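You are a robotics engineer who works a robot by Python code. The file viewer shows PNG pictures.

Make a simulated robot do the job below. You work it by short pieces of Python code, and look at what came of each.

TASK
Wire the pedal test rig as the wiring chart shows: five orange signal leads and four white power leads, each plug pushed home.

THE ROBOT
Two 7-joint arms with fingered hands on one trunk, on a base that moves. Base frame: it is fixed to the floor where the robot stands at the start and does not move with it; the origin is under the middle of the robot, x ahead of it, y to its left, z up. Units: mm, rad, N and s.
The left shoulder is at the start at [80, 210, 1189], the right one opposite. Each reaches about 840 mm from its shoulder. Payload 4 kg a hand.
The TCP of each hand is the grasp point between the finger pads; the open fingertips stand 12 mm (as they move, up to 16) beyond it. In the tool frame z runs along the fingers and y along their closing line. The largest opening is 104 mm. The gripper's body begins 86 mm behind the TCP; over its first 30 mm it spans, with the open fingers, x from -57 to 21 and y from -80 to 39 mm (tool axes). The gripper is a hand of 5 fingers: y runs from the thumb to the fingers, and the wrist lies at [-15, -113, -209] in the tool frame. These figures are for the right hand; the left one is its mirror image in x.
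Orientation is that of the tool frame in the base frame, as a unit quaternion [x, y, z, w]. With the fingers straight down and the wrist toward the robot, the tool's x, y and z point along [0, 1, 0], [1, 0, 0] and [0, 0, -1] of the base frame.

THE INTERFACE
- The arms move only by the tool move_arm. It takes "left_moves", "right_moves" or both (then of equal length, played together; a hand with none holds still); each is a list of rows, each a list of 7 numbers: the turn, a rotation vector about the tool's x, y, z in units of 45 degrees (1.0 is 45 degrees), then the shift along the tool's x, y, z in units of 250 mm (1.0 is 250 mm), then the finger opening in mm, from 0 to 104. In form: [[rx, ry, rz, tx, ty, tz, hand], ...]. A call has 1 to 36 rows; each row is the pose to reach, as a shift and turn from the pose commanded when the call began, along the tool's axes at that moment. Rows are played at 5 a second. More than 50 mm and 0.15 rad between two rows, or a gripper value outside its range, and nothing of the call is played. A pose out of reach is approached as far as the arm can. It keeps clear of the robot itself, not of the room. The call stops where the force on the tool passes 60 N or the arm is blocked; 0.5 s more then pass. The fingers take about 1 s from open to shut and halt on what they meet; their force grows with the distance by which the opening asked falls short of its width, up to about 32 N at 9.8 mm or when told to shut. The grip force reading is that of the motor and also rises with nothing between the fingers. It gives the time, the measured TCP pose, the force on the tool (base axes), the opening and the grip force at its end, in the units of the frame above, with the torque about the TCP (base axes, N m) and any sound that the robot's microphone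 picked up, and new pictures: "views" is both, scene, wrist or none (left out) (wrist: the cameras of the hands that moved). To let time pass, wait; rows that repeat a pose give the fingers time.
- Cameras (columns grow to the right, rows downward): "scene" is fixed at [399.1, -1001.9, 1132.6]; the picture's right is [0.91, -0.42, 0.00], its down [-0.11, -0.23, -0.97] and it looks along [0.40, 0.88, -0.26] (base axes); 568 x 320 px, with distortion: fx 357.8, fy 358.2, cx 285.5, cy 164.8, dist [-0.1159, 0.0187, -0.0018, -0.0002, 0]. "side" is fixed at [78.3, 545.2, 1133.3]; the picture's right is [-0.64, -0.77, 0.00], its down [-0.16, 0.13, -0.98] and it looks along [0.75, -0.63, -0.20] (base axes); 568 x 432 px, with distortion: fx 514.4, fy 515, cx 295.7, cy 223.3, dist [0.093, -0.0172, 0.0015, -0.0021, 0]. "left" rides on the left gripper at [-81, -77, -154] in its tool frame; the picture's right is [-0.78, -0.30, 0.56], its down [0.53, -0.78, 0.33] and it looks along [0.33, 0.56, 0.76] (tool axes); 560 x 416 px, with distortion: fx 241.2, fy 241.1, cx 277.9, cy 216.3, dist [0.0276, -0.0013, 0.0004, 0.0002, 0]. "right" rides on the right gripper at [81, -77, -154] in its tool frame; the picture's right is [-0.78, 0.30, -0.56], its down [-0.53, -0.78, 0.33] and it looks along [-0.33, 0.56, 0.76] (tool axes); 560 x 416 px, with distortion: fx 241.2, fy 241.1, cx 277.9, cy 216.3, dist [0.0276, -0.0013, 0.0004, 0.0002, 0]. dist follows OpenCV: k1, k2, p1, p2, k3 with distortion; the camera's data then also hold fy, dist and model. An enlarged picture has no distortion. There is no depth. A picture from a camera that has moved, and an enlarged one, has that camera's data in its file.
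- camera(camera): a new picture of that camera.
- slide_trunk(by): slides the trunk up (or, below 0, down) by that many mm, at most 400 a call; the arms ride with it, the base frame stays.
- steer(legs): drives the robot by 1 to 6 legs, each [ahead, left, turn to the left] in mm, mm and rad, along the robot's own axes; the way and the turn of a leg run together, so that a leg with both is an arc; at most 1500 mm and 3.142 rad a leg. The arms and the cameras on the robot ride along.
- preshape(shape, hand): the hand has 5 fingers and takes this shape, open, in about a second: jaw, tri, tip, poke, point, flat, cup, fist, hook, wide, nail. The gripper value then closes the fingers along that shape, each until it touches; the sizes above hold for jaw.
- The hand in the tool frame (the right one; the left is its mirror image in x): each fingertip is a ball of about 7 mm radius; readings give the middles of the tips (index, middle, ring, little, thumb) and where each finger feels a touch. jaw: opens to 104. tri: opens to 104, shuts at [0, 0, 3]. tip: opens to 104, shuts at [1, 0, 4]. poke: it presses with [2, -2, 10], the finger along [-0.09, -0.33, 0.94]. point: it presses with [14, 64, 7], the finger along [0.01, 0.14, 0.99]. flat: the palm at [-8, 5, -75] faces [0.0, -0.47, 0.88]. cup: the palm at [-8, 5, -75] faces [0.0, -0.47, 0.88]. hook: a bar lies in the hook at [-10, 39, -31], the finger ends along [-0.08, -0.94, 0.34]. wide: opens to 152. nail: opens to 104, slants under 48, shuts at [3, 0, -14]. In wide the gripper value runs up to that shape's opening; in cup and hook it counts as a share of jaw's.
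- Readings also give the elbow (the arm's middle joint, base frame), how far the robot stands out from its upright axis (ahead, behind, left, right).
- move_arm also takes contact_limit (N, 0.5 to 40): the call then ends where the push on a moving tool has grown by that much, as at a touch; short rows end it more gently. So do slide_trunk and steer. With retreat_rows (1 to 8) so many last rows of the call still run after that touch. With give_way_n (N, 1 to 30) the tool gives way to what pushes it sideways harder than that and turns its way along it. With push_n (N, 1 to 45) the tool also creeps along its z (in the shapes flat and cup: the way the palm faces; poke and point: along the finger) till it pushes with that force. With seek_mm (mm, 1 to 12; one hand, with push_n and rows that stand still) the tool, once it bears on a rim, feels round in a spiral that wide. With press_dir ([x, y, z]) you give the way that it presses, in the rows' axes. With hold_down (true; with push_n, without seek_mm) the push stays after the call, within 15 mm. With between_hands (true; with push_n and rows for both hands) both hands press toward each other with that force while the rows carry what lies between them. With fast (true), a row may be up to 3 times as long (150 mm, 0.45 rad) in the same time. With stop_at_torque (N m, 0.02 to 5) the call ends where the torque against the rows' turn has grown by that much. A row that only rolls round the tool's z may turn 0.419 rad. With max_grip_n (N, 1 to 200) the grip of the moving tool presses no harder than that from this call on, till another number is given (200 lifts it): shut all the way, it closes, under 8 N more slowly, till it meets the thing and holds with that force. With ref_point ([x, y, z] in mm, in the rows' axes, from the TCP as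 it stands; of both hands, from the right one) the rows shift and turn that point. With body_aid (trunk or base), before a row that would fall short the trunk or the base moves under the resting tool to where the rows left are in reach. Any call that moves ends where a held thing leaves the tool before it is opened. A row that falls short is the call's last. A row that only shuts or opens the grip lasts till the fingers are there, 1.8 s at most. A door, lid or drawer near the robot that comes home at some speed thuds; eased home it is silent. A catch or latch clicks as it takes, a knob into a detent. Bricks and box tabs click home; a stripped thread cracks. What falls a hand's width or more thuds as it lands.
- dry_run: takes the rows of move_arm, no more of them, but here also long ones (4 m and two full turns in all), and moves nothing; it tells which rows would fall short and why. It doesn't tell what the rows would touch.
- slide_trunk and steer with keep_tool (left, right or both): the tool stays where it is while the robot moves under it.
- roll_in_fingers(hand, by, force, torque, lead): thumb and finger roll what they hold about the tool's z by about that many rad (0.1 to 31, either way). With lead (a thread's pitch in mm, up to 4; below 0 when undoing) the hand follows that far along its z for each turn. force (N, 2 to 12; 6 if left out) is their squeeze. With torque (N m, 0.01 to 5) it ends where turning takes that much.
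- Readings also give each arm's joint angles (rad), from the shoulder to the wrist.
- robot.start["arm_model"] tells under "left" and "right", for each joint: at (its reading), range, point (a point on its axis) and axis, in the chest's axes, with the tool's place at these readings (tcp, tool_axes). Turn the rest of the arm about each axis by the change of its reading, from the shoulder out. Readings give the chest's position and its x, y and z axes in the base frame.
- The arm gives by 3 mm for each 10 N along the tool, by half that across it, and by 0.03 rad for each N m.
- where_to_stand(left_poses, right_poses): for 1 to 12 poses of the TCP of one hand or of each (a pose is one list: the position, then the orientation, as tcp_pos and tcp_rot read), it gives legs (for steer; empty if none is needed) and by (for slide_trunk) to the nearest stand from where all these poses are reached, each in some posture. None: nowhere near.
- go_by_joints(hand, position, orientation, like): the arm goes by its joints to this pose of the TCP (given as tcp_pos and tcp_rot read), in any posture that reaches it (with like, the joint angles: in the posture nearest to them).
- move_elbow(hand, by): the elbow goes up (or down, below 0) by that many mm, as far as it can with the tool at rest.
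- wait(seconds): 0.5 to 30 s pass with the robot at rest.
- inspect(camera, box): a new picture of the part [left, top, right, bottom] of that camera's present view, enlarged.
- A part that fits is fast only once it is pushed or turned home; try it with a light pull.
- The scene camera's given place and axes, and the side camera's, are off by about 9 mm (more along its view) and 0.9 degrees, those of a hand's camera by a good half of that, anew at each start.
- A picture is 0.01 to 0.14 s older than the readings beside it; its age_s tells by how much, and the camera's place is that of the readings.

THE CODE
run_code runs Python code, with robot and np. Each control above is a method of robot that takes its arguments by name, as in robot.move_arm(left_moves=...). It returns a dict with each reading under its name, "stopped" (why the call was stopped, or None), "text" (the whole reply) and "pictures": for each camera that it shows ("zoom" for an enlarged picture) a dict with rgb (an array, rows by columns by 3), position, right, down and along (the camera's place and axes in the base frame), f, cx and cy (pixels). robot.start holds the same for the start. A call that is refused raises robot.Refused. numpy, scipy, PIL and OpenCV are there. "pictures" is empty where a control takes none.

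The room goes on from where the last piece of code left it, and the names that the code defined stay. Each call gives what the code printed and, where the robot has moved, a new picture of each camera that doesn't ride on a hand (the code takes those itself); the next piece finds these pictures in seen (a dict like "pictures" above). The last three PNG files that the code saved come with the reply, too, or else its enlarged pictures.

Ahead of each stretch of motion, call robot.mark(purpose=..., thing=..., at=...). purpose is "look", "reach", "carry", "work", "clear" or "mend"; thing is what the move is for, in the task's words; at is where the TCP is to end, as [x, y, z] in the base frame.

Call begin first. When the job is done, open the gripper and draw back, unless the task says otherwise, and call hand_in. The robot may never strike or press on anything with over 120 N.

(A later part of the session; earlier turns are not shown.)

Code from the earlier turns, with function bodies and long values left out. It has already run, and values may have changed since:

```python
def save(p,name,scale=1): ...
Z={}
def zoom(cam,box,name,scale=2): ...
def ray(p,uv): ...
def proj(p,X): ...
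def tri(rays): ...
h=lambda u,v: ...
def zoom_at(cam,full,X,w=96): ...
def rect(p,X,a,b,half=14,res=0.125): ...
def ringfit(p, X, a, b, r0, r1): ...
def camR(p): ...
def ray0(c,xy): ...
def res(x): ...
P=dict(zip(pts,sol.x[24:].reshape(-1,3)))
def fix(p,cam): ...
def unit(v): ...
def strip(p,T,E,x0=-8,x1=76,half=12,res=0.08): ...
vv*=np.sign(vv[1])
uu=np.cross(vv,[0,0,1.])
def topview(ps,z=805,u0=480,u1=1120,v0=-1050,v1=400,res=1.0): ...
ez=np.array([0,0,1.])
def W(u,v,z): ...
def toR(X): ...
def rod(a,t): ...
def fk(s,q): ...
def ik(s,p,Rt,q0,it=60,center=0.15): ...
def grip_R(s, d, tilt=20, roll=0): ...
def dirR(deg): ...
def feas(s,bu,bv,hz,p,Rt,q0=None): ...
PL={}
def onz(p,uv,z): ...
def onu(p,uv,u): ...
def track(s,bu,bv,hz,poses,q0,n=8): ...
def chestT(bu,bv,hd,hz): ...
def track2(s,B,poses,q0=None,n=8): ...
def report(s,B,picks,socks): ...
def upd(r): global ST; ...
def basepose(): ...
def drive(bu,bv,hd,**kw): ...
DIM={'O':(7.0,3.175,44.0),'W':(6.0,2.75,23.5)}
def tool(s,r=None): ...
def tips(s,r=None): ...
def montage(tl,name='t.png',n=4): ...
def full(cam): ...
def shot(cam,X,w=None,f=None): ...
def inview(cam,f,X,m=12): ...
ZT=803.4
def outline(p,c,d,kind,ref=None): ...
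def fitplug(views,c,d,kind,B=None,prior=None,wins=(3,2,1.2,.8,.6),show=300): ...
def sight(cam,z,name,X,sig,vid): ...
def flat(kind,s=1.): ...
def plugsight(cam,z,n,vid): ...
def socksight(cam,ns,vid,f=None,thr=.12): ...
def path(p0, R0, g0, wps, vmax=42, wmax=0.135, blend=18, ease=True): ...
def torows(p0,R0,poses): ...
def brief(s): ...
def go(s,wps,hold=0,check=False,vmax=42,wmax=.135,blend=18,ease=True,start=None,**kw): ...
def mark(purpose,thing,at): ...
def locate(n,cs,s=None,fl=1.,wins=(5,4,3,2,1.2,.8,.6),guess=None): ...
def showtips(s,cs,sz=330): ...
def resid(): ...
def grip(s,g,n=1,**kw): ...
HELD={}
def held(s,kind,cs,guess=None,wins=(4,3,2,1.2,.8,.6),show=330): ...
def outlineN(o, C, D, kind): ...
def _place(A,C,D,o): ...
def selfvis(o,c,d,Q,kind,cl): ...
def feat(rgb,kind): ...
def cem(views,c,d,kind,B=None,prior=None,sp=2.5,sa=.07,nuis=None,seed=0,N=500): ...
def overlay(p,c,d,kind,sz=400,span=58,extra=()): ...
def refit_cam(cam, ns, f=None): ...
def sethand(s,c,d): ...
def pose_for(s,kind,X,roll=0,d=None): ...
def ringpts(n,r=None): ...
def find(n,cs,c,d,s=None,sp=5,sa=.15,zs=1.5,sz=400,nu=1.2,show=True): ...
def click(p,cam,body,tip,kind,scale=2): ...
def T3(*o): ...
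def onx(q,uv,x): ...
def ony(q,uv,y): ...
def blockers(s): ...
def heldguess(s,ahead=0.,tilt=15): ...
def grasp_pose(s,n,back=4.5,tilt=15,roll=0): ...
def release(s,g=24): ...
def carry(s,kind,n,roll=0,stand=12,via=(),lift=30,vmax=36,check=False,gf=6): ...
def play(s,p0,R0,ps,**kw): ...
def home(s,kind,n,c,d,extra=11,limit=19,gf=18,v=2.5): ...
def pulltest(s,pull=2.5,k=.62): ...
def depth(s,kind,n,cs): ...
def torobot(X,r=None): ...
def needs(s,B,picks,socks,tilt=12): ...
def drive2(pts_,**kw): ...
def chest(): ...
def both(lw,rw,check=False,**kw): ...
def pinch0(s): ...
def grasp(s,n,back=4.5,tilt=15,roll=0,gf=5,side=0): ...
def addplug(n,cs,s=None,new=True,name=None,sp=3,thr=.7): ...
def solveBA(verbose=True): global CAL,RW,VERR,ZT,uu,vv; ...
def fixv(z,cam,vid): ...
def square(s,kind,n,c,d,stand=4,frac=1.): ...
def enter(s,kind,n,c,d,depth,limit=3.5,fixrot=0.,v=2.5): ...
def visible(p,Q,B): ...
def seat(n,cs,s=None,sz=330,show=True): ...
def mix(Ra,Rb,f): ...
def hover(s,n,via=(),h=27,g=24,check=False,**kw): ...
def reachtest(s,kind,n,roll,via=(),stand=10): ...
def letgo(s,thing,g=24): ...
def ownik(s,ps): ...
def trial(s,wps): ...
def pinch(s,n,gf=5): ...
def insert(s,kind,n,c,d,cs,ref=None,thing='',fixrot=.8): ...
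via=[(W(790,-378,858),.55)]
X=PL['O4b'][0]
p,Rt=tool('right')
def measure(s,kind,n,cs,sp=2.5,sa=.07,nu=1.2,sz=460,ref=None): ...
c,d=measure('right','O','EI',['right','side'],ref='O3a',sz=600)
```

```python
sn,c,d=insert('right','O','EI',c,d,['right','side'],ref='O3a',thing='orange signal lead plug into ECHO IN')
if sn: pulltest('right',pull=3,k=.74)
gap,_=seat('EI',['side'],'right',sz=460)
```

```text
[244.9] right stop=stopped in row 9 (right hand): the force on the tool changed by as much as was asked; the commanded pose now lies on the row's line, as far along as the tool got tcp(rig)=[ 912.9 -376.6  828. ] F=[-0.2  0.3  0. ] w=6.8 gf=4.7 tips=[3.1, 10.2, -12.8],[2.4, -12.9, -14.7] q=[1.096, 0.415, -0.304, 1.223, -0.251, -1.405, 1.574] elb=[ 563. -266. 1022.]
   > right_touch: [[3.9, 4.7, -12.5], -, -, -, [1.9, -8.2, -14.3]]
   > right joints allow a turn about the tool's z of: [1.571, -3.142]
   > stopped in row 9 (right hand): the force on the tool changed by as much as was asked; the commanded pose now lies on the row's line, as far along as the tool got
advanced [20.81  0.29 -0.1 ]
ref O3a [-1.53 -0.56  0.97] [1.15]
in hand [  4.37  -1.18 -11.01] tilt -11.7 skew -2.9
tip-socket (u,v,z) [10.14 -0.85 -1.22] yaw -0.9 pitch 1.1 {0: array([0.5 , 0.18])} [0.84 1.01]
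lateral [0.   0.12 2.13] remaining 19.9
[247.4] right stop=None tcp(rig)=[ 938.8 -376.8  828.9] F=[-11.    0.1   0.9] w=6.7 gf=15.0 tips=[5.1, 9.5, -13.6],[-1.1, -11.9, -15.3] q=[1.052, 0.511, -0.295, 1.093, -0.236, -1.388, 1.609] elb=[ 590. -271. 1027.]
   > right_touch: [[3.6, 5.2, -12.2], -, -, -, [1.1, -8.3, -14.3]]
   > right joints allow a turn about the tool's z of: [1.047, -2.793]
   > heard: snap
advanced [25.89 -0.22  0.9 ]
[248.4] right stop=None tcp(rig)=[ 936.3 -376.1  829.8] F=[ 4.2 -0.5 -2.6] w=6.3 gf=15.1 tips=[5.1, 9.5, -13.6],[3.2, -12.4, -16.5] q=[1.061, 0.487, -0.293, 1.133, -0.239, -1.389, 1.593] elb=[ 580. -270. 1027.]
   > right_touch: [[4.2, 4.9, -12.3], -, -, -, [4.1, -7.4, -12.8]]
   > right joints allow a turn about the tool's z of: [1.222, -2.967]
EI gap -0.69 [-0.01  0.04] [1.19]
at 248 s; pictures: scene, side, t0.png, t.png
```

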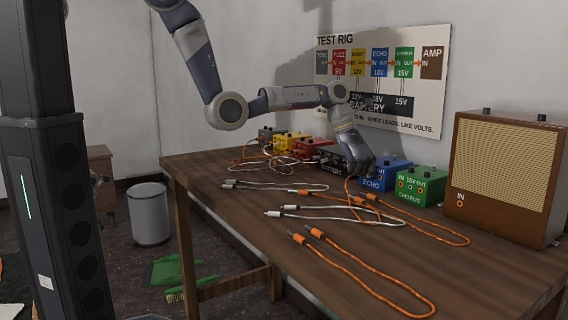

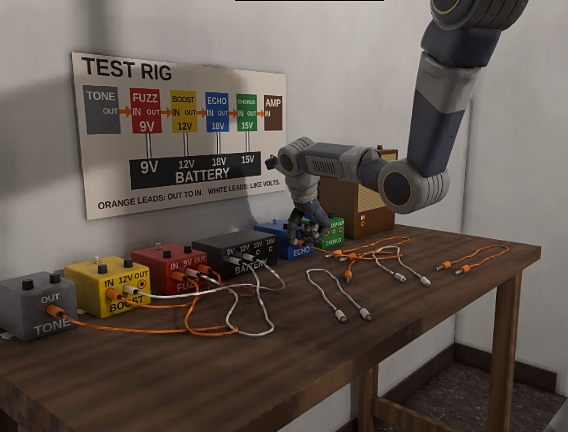

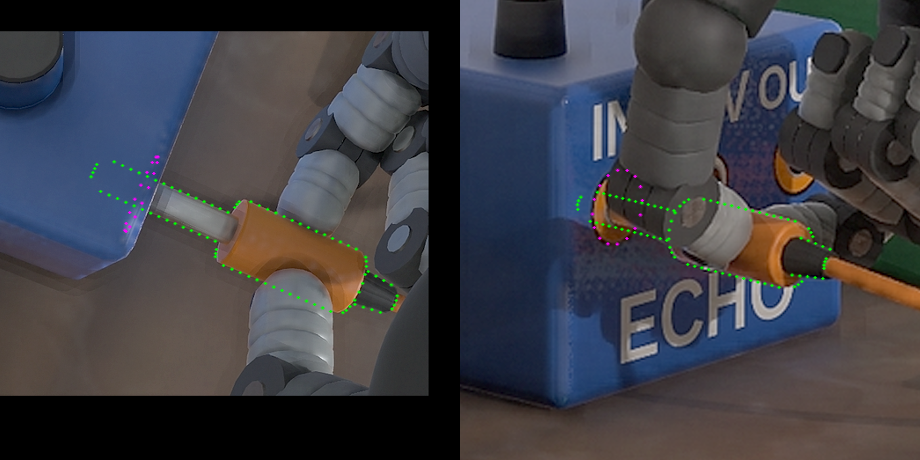

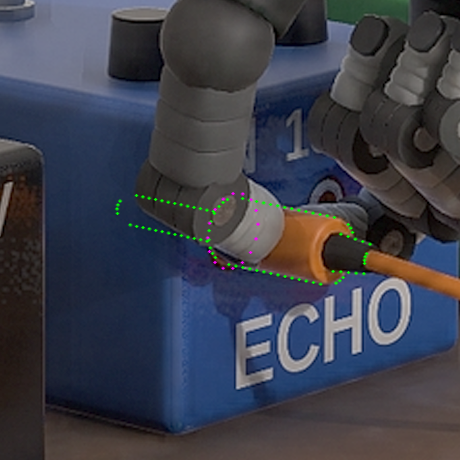

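```python
zoom('scene',[260,165,420,255],'c2'); zoom('side',[310,225,450,315],'s2')
```

```text
at 248 s; pictures: c2.png, s2.png
```

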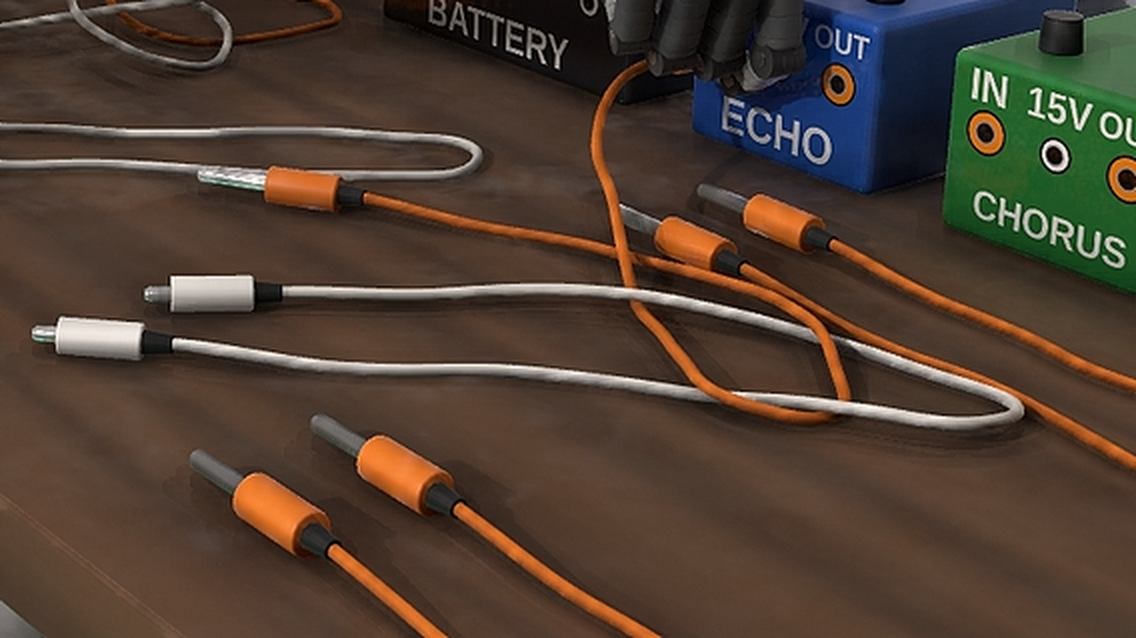

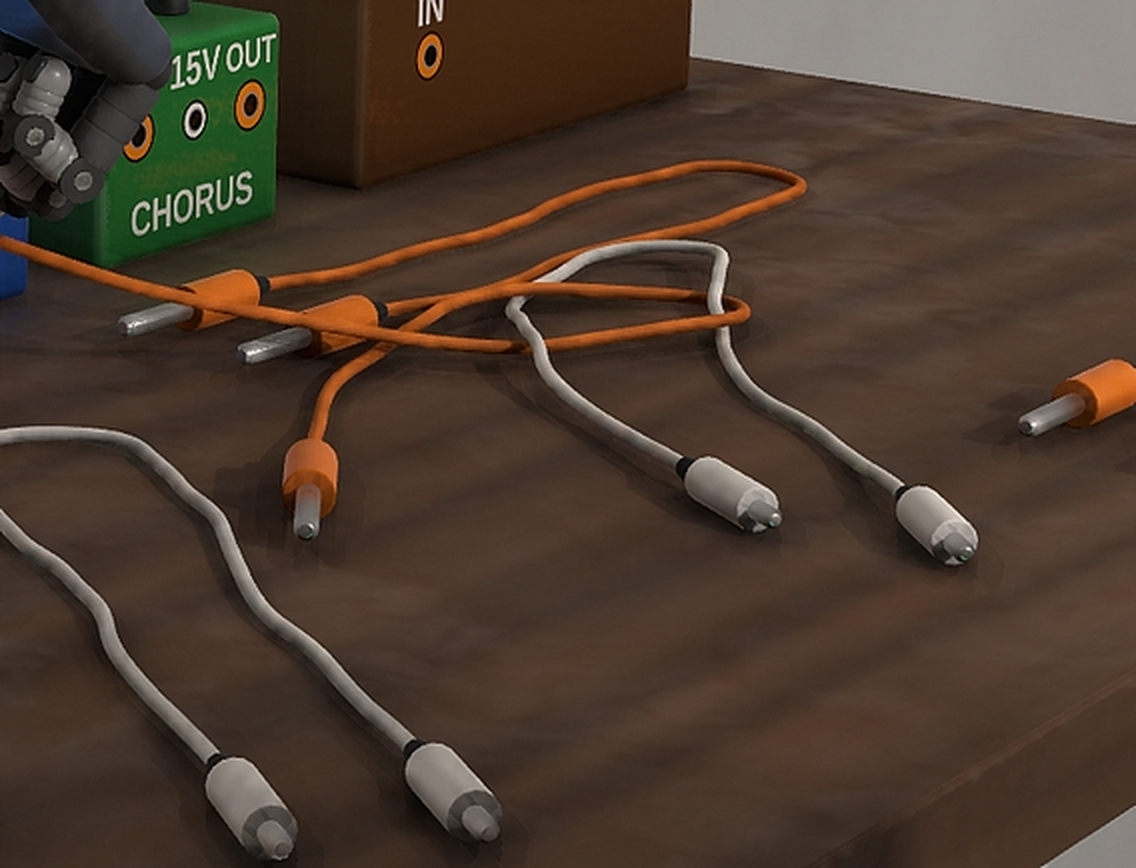

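```python
c,d=click(Z['c2'],'scene',(303,188),(200,176),'O'); t=find('O4a',['side','scene'],c,d,sp=4,sa=.12,show=False)
A=letgo('right','orange signal lead plug'); pg,Rg=grasp_pose('right','O4a'); mark('reach','orange signal lead plug',pg)
via=[A,((A[0]+pg)/2+ez*45,mix(A[1],Rg,.55),24)]; trial('right',via+[(pg+ez*27,Rg,24),(pg-ez*5,Rg,24)])
t+=hover('right','O4a',via=via); t+=seat('EI',['side','scene'],show=False,sz=400)[1]; montage(t,n=3); save(full('right'),'r.png',2)
```

```text
O4a [ 764.41 -342.33  807.18] yaw 123.6 pitch 1.0 moved [-0.31 -1.49  0.34] {} [1.05 0.94]
[250.6] right stop=None tcp(rig)=[ 936.  -376.8  829.5] F=[0.4 0.  0.8] w=23.7 gf=0.0 tips=[2.4, 19.2, -13.9],[1.8, -19.3, -14.6] q=[1.059, 0.489, -0.293, 1.131, -0.241, -1.393, 1.599] elb=[ 583. -271. 1026.]
   > right joints allow a turn about the tool's z of: [1.222, -2.967]
19 every row is in reach

own ik [ 1.17  0.24  0.36  1.22  0.58 -1.61 -1.4 ] 0.0 0.4 elbow [ 519. -234. 1005.] wrist [ 711. -465.  986.]
[254.7] right stop=None tcp(rig)=[ 765.3 -347.1  822.7] F=[0.2 0.1 0.4] w=23.7 gf=0.1 tips=[2.4, 19.2, -13.9],[1.8, -19.3, -14.6] q=[1.587, 0.216, -0.161, 1.353, 0.717, -1.653, -1.26] elb=[ 497. -252. 1002.]
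   > right joints allow a turn about the tool's z of: [2.618, -2.269]
O4a [ 763.87 -341.91  806.81] yaw 123.5 pitch -0.1 moved [-0.55  0.42 -0.37] {} [1.15]
EI gap -0.04 [0.09 0.06] [1.3  1.41]
at 255 s; pictures: scene, side, t.png, r.png
```

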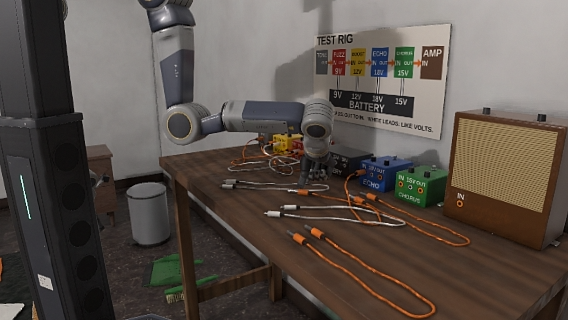

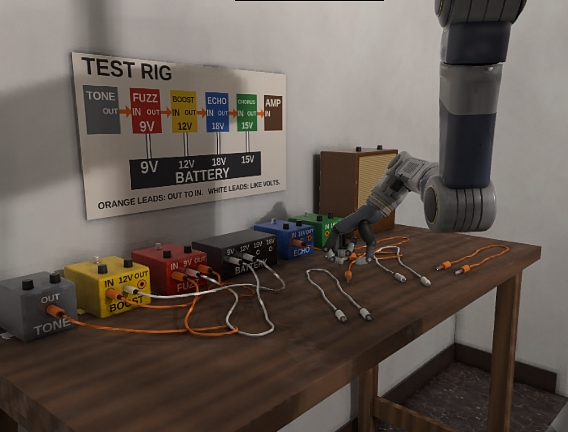

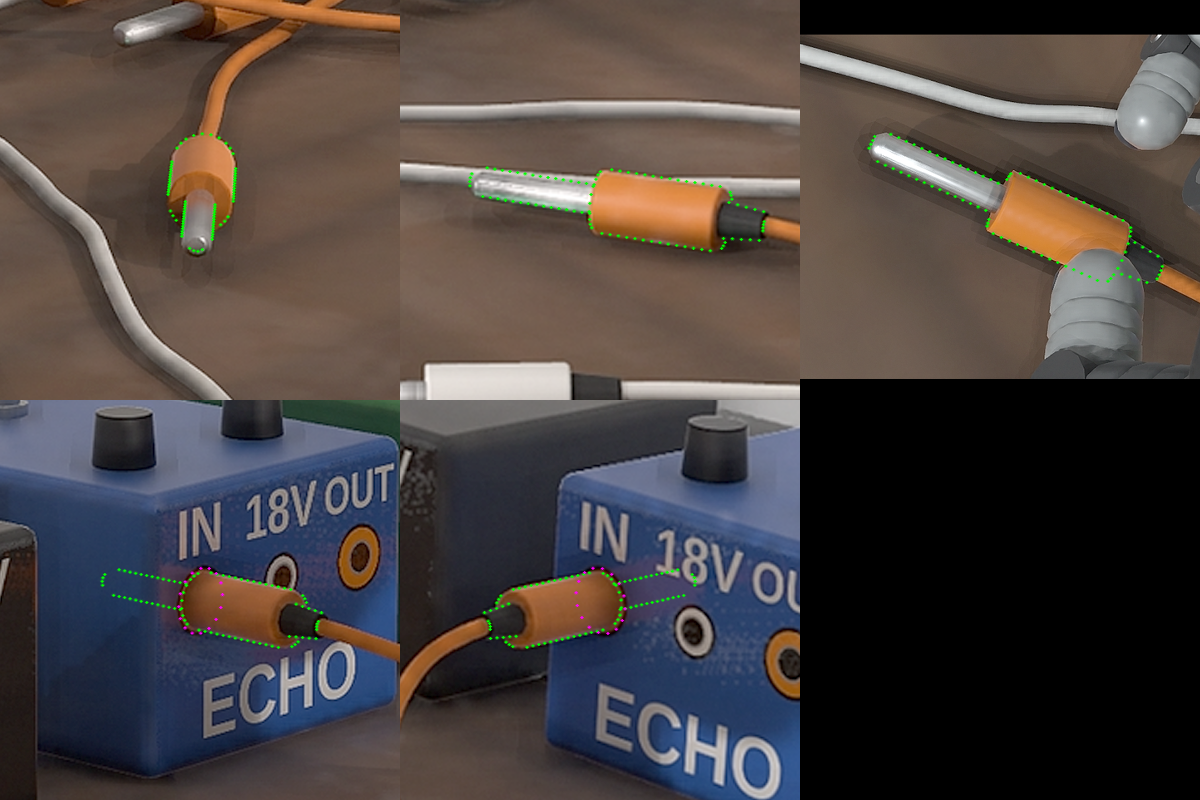

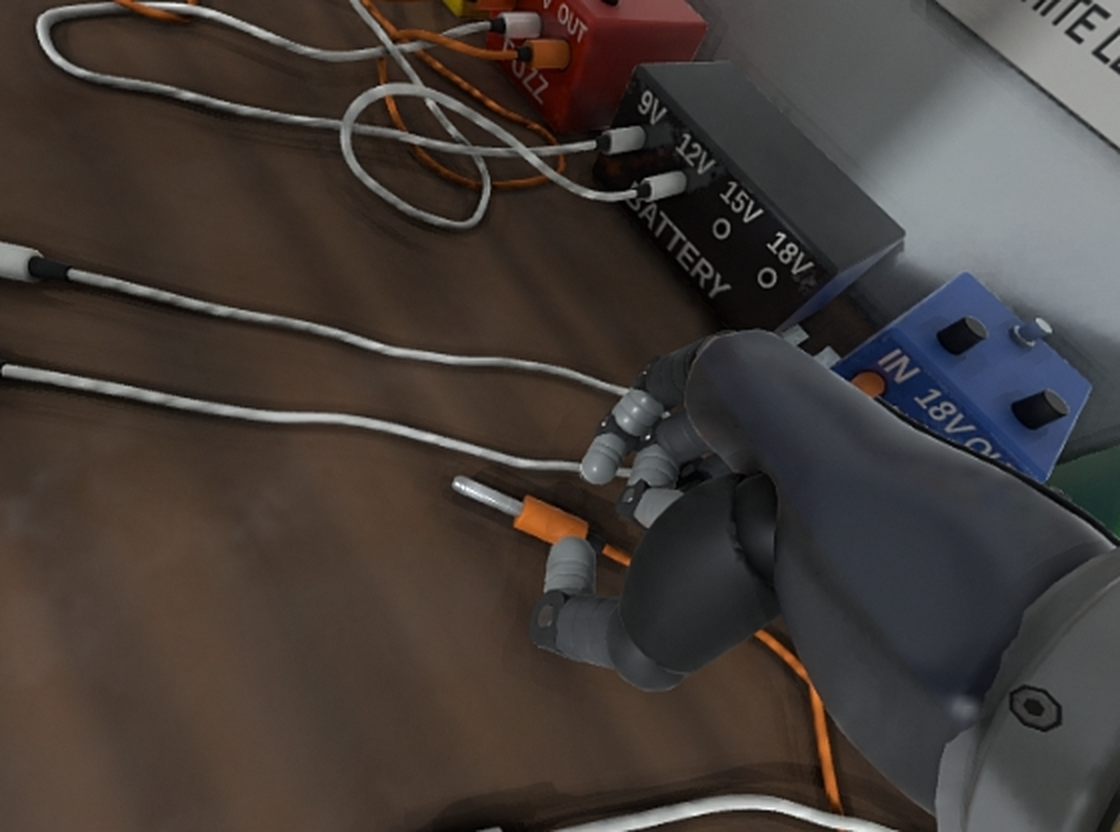

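```python
import inspect as _i
save(full('right'),'r.png',2)
save(full('side'),'s.png',2)
save(full('scene'),'c.png',2)
print(tool('right')); print(PL)
```

```text
(array([ 810.8, -220.8,  822.7]), array([[-0.65,  0.74, -0.18],
       [ 0.71,  0.67,  0.19],
       [ 0.26, -0.  , -0.97]]))
{'O1a': (array([856.9 , 243.91, 806.62]), array([-0.37,  0.93, -0.  ])), 'O1b': (array([854.83, 252.87, 806.68]), array([-0.15,  0.99,  0.  ])), 'O2a': (array([786.29, 300.17, 807.  ]), array([-0.13,  0.99, -0.  ])), 'O2b': (array([731.34, 277.35, 806.67]), array([-0.02,  1.  ,  0.  ])), 'O3a': (array([ 952.63, -322.12,  806.68]), array([-0.13,  0.99,  0.01])), 'O3b': (array([ 909.13, -327.91,  806.83]), array([-0.13,  0.99,  0.01])), 'O4a': (array([ 808.55, -215.95,  806.81]), array([-0.68,  0.74, -0.  ])), 'O4b': (array([ 772.08, -250.21,  806.69]), array([-0.27,  0.96, -0.01])), 'O5a': (array([ 725.24, -442.  ,  807.01]), array([-0.16,  0.99,  0.01])), 'O5b': (array([ 682.18, -448.86,  806.85]), array([-0.15,  0.99,  0.  ])), 'W1a': (array([914.64,  35.07, 805.96]), array([ 0.99, -0.11, -0.  ])), 'W1b': (array([776.88, -59.19, 806.05]), array([ 0.02, -1.  ,  0.  ])), 'W2a': (array([631.76, 137.48, 805.71]), array([-0.79,  0.62, -0.  ])), 'W2b': (array([600.46, 103.61, 805.91]), array([-0.85,  0.52, -0.01])), 'W3a': (array([661.06, -46.78, 805.95]), array([-0.88,  0.48,  0.01])), 'W3b': (array([639.99, -85.36, 805.96]), array([-0.88,  0.48,  0.01])), 'W4a': (array([ 728.35, -299.16,  805.99]), array([-0.7 ,  0.71,  0.01])), 'W4b': (array([ 691.98, -318.91,  805.98]), array([-0.62,  0.78,  0.01])), 'WFP': (array([934.84,  80.36, 841.89]), array([ 0.99,  0.16, -0.  ])), 'WV9': (array([952.36, -28.22, 841.89]), array([ 0.99,  0.16, -0.  ]))}
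at 255 s; pictures: r.png, s.png, c.png
```

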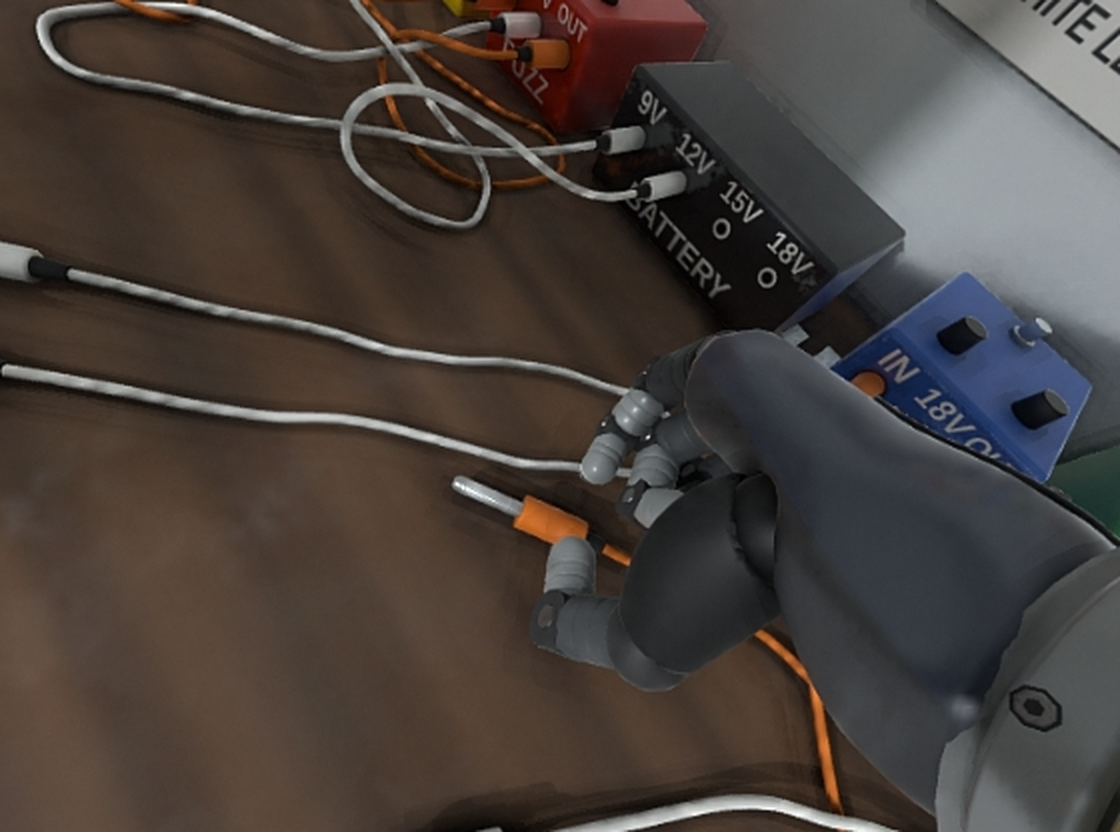

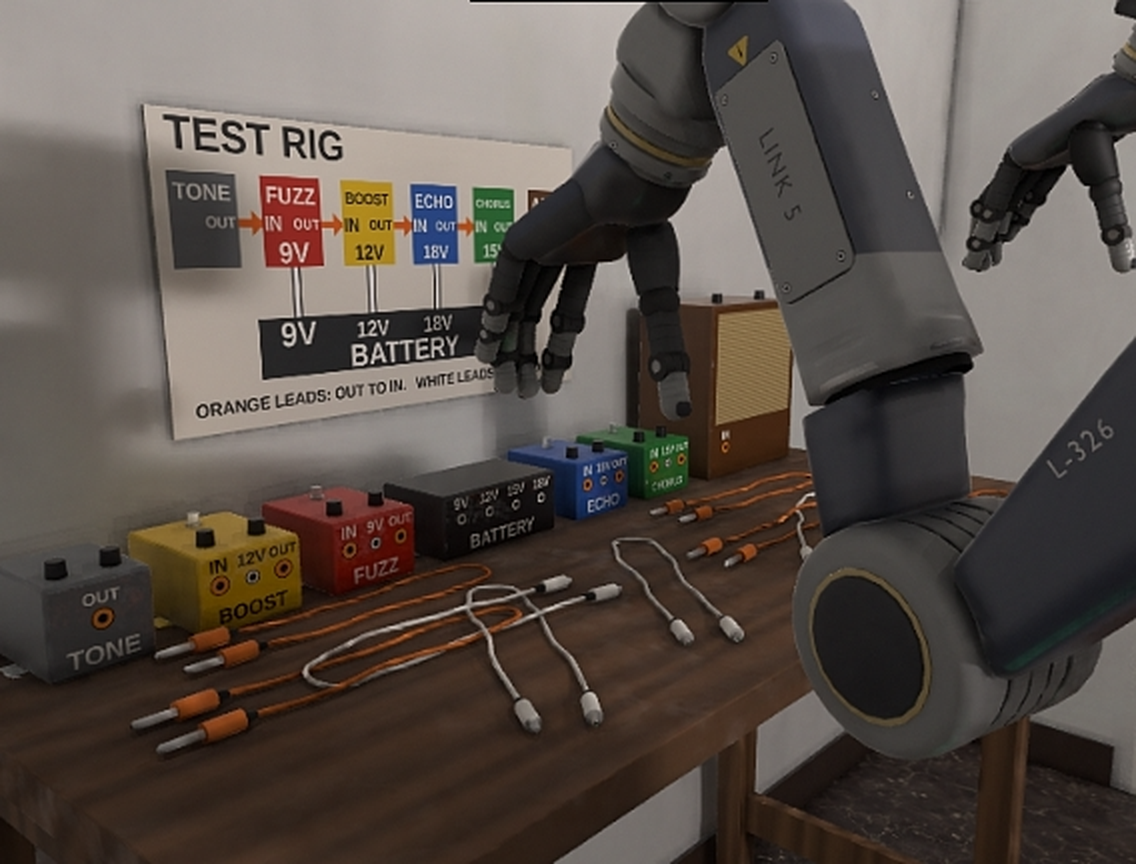

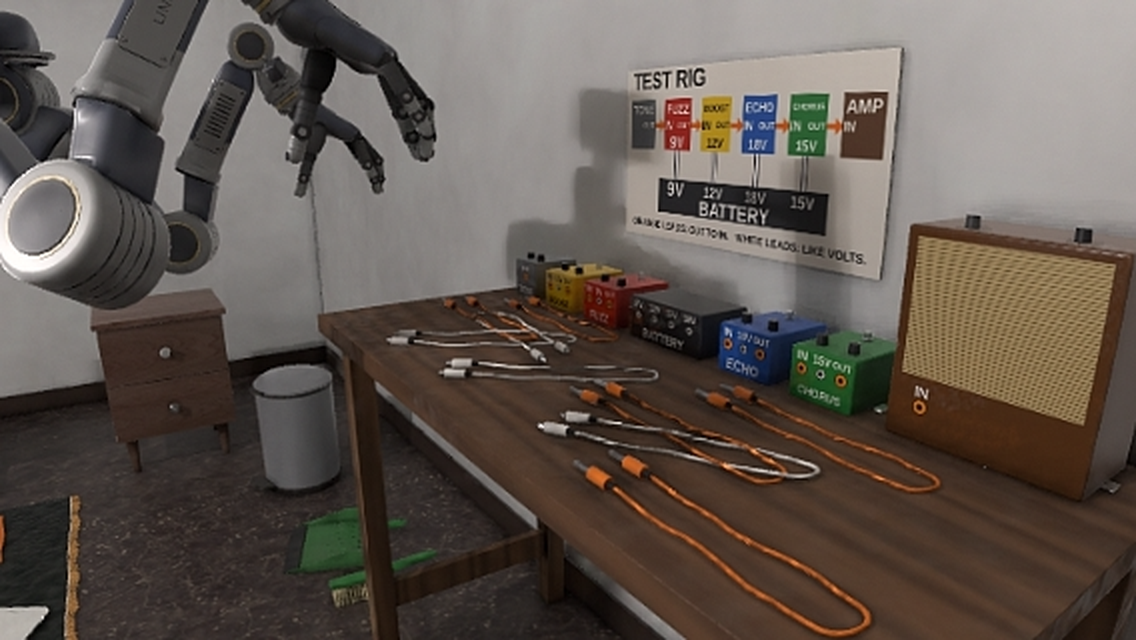

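```python
save(robot.camera(camera='side')['pictures']['side'],'s.png',2)
save(robot.camera(camera='scene')['pictures']['scene'],'c.png',2)
```

```text
at 255 s; pictures: s.png, c.png
```

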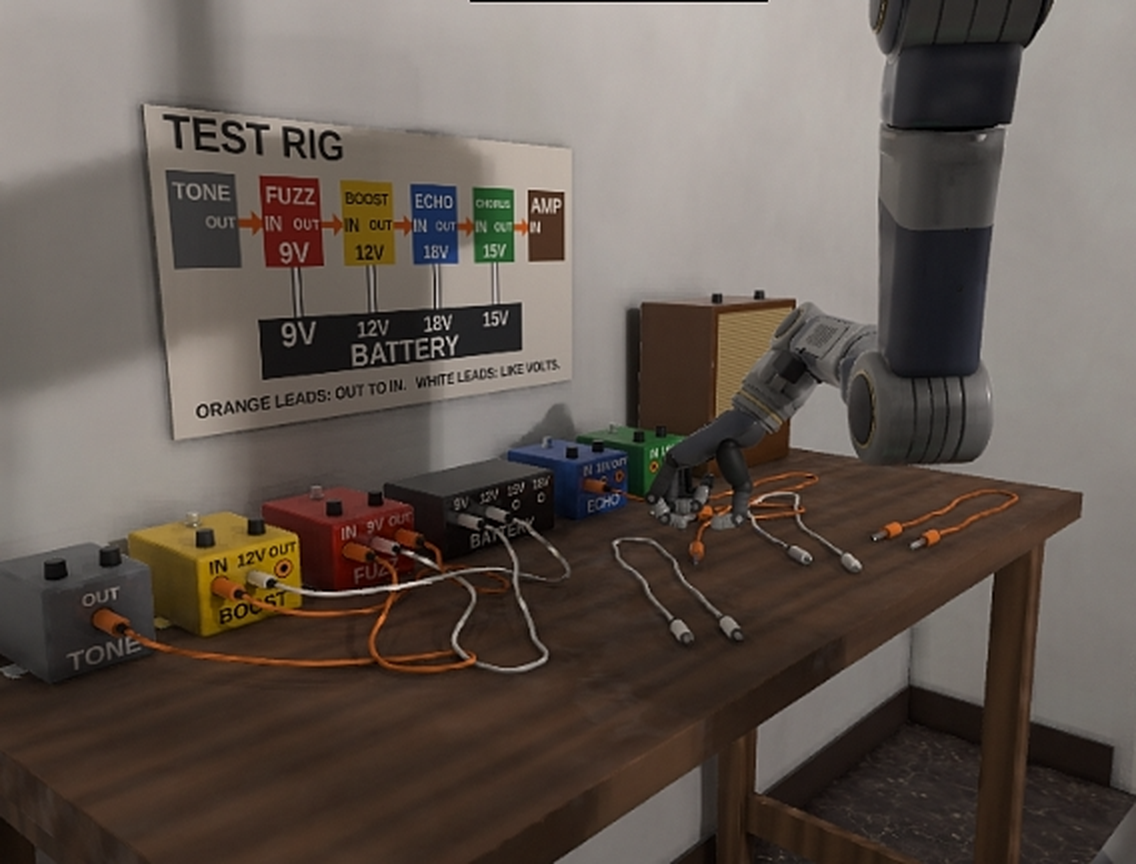

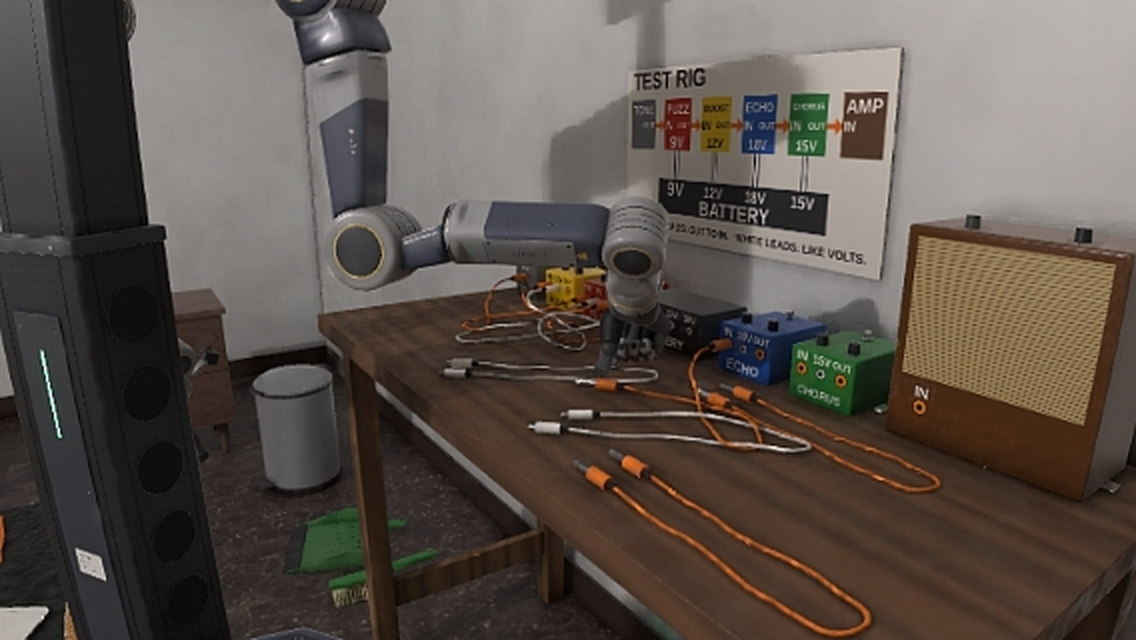

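```python
z=zoom('scene',[255,165,425,240],'tg',2)
f=robot.camera(camera='right')['pictures']['right']
ff=fix(f,'right')
for px in [(440,440),(520,462),(580,467),(625,472)]:
    X=onz(ff,(np.array(px)+.5)/2-.5,ZT+2); print('cord',toR(X))
pg,Rg=grasp_pose('right','O4a',5)
p,Rt=tool('right'); T=tips('right')
for side in (0,-3):
    print(side,[toR(pg+Rg[:,1]*side+Rg@(Rt.T@(t-p))).round(1) for t in T])
print(toR(PL['O4a'][0]))
print(toR(pg),toR(p))
```

```text
cord [ 746.23 -285.2   801.85]
cord [ 771.39 -310.95  801.85]
cord [ 795.36 -327.14  801.85]
cord [ 814.3  -340.72  801.85]
0 [array([ 783.9, -335.5,  807.3]), array([ 774.5, -363. ,  837.1]), array([ 782.3, -380.9,  841. ]), array([ 788.9, -392.1,  844.2]), array([ 752.2, -357.4,  807.8])]
-3 [array([ 781.4, -337.2,  807.3]), array([ 772. , -364.6,  837.1]), array([ 779.8, -382.6,  841. ]), array([ 786.4, -393.7,  844.2]), array([ 749.7, -359.1,  807.8])]
[ 763.87 -341.91  806.81]
[ 767.14 -345.04  793.27] [ 765.31 -347.05  822.7 ]
at 255 s; pictures: tg.png
```

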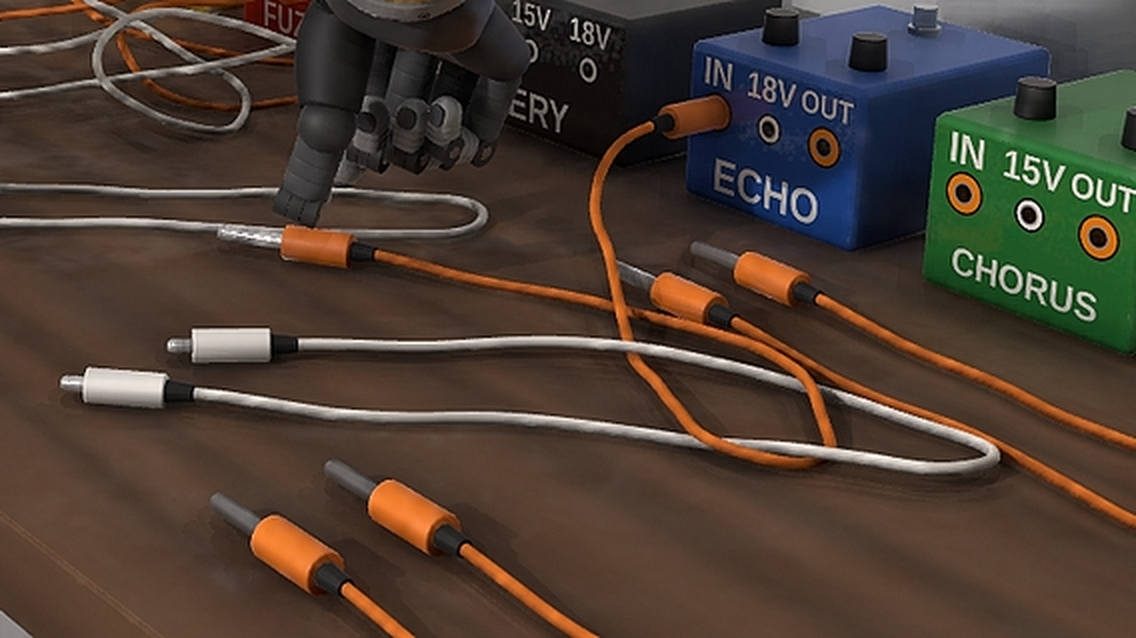

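```python
pg,Rg=grasp_pose('right','O4a',5)
mark('reach','orange lead, free plug (for BOOST OUT)',pg)
ok=grasp('right','O4a',back=5,gf=6,side=-1)
print(ok)
if ok:
    via=[(W(790,-250,868),.3),(W(830,-100,872),.7)]
    reachtest('right','O','BO',-30,via)
save(full('right'),'r.png',2)
```

```text
[256.7] right stop=stopped in row 7 (right hand): the force on the tool changed by as much as was asked; the commanded pose now lies on the row's line, as far along as the tool got tcp(rig)=[ 765.3 -343.2  794.8] F=[-1.   0.9  0.5] w=23.8 gf=0.0 tips=[2.4, 19.2, -13.9],[3.1, -20.9, -14.8] q=[1.573, 0.209, -0.157, 1.264, 0.717, -1.58, -1.319] elb=[ 496. -250. 1007.]
   > right joints allow a turn about the tool's z of: [2.967, -1.92]
   > stopped in row 7 (right hand): the force on the tool changed by as much as was asked; the commanded pose now lies on the row's line, as far along as the tool got
touch at [-0.98  2.39  1.53]
[258.8] right stop=None tcp(rig)=[ 766.4 -343.1  794. ] F=[1.4 1.2 3.5] w=9.1 gf=6.1 tips=[2.9, 11.2, -13.8],[3.2, -14.3, -15.0] q=[1.573, 0.211, -0.155, 1.258, 0.719, -1.576, -1.321] elb=[ 498. -253. 1003.]
   > right_touch: [[3.2, 6.0, -14.2], -, -, -, [3.3, -7.6, -14.3]]
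   > right joints allow a turn about the tool's z of: [2.967, -1.92]
guess (array([  5.02,  -2.36, -11.67]), array([ 0.97, -0.02,  0.26]))
True
19 every row is in reach
right 
own ik [ 0.13  0.71 -0.11  0.78 -0.15 -1.41  2.35] 0.0 0.6 elbow [ 628. -130. 1062.] wrist [ 879.   37. 1059.]
at 259 s; pictures: scene, side, r.png
```

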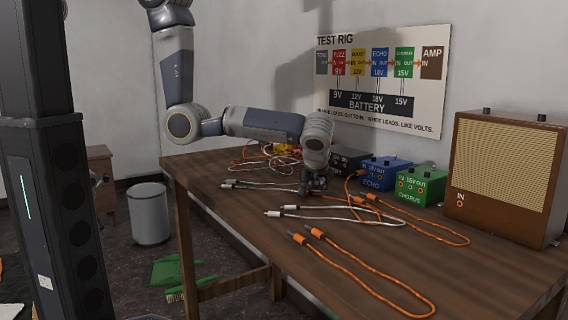

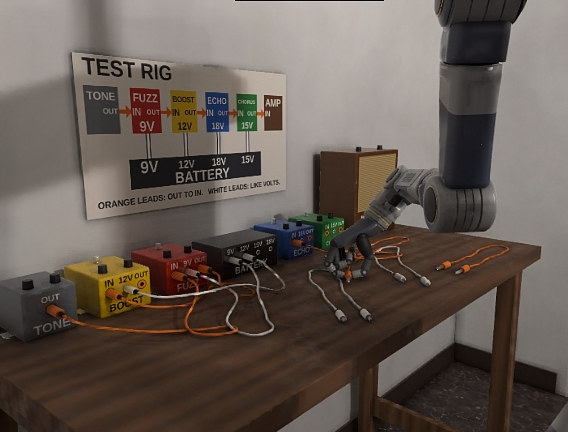

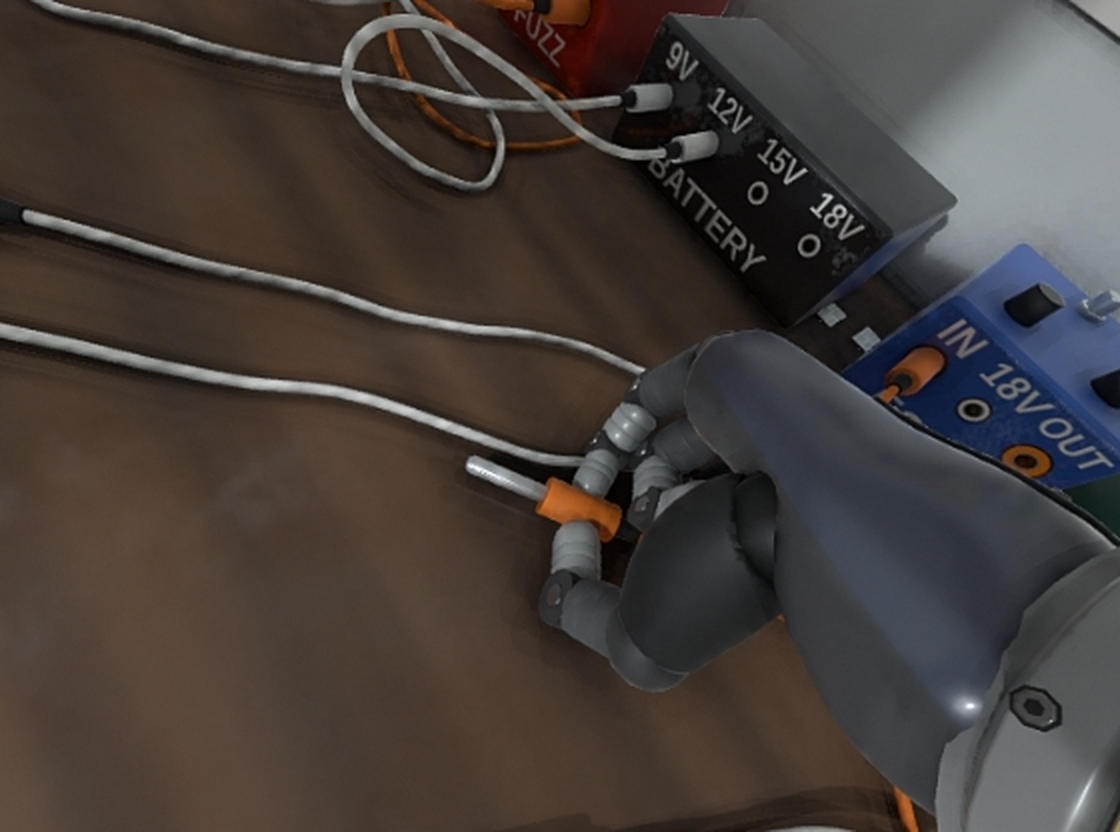

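```python
s='right'
p,Rt=tool(s); pp,Rp=pose_for(s,'O',P['BO']-uu*10,-30)
mark('carry','orange lead from ECHO IN to BOOST OUT',pp)
wps=[(p+ez*30,Rt,0),(W(775,-270,866),mix(Rt,Rp,.2),0),(W(805,-130,874),mix(Rt,Rp,.55),0)]
ps=path(p,Rt,0,[(p+ez*14,Rt,0)],vmax=7,ease=False)+path(p+ez*14,Rt,0,wps,26,.13,12); ps+=ps[-1:]
play(s,p,Rt,ps,max_grip_n=6)
zoom('scene',[225,150,425,240],'tg',2)
zoom('side',[220,215,440,325],'ts',2)
save(full('right'),'r.png',2)
```

```text
[262.8] right stop=None tcp(rig)=[ 805.7 -130.2  873.2] F=[-1.1 -0.9  0.1] w=8.7 gf=5.8 tips=[2.9, 11.2, -13.8],[2.7, -13.7, -15.3] q=[1.185, -0.152, -0.602, 1.89, -0.023, -1.253, 0.787] elb=[ 414. -193. 1007.]
   > right_touch: [[2.9, 5.2, -13.4], -, -, -, [1.5, -7.8, -14.2]]
   > right joints allow a turn about the tool's z of: [1.92, -3.84]
at 263 s; pictures: scene, side, tg.png, ts.png, r.png
```

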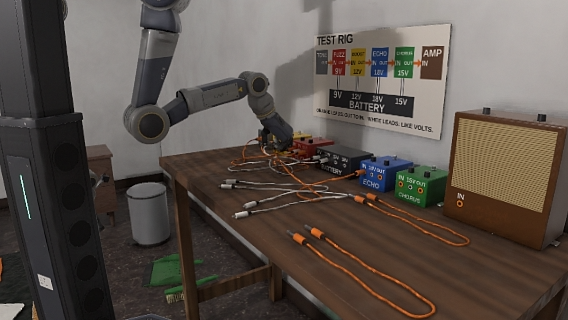

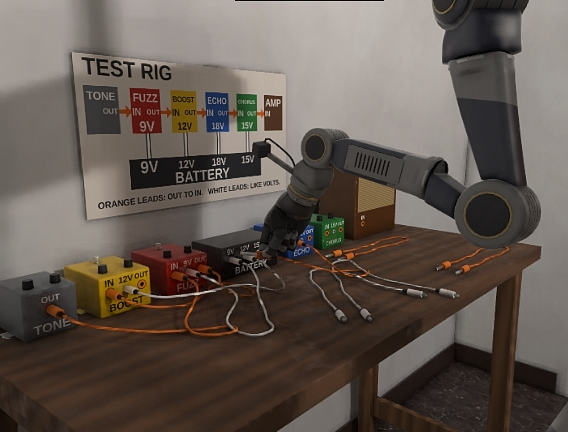

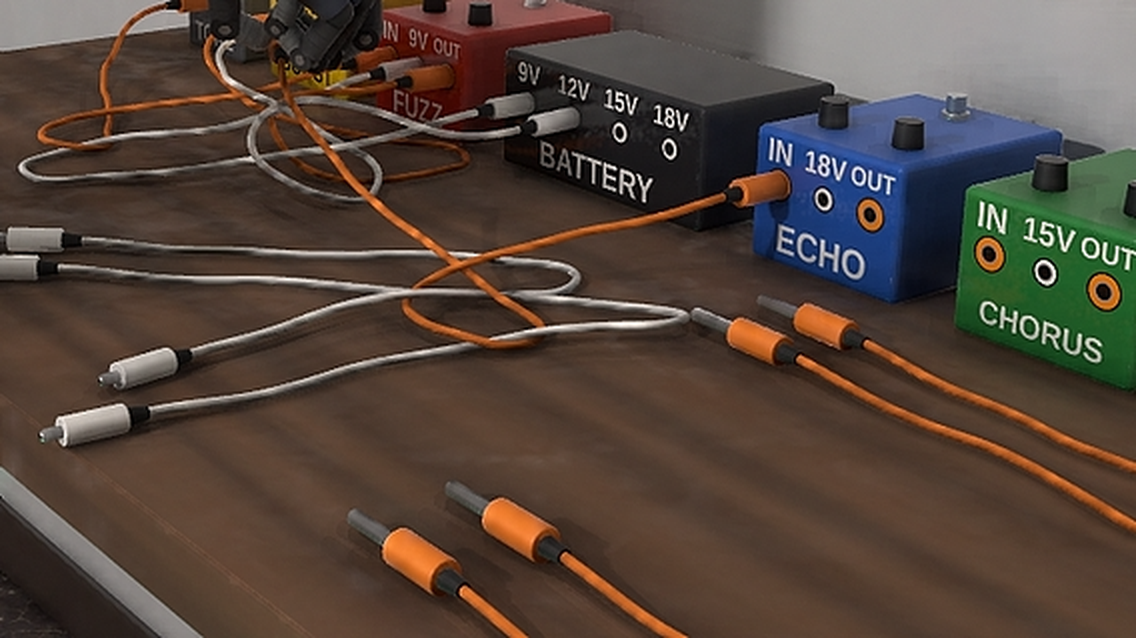

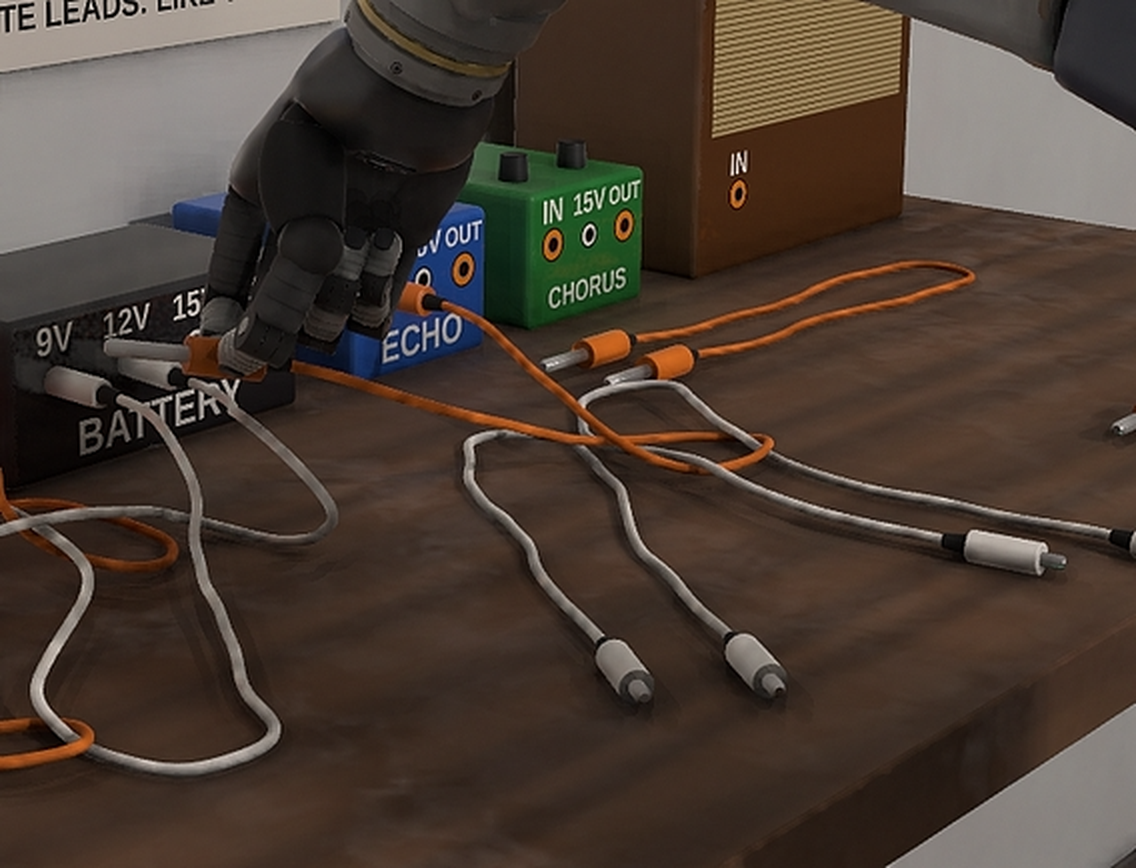

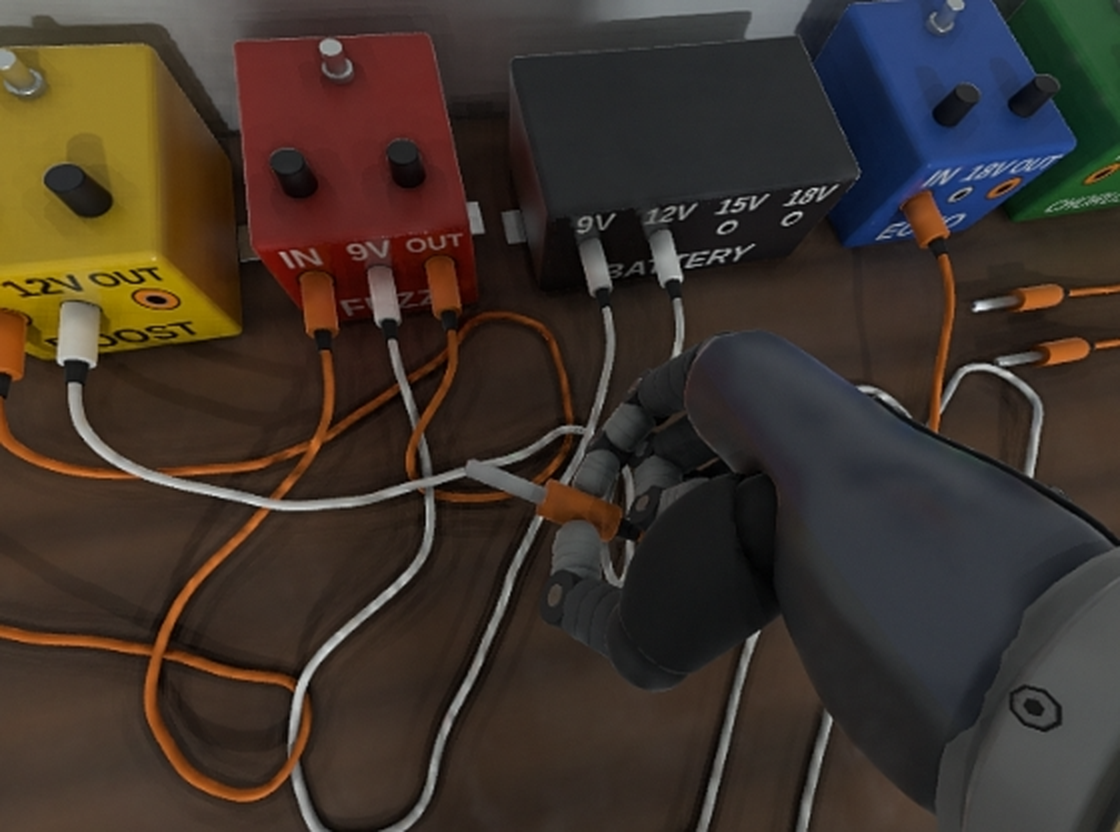

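```python
p,Rt=tool(s)
go(s,[(W(838,-45,868),mix(Rt,Rp,.62),0)],vmax=18,blend=12,hold=0)
zoom('scene',[225,150,425,240],'tg',2)
zoom('side',[190,215,440,335],'ts',2)
print(toR(pp))
```

```text
[264.7] right stop=None tcp(rig)=[835.9 -44.4 868. ] F=[ 0.2  1.4 -0.1] w=8.8 gf=6.3 tips=[2.8, 9.8, -14.2],[2.7, -13.7, -15.3] q=[0.908, 0.255, -0.935, 1.639, -0.079, -1.583, 2.033] elb=[ 527. -246. 1009.]
   > right_touch: [[3.3, 5.8, -13.8], -, -, -, [1.9, -7.8, -13.6]]
   > right joints allow a turn about the tool's z of: [1.396, -4.712]
[892.72  35.9  829.62]
at 266 s; pictures: scene, side, tg.png, ts.png
```

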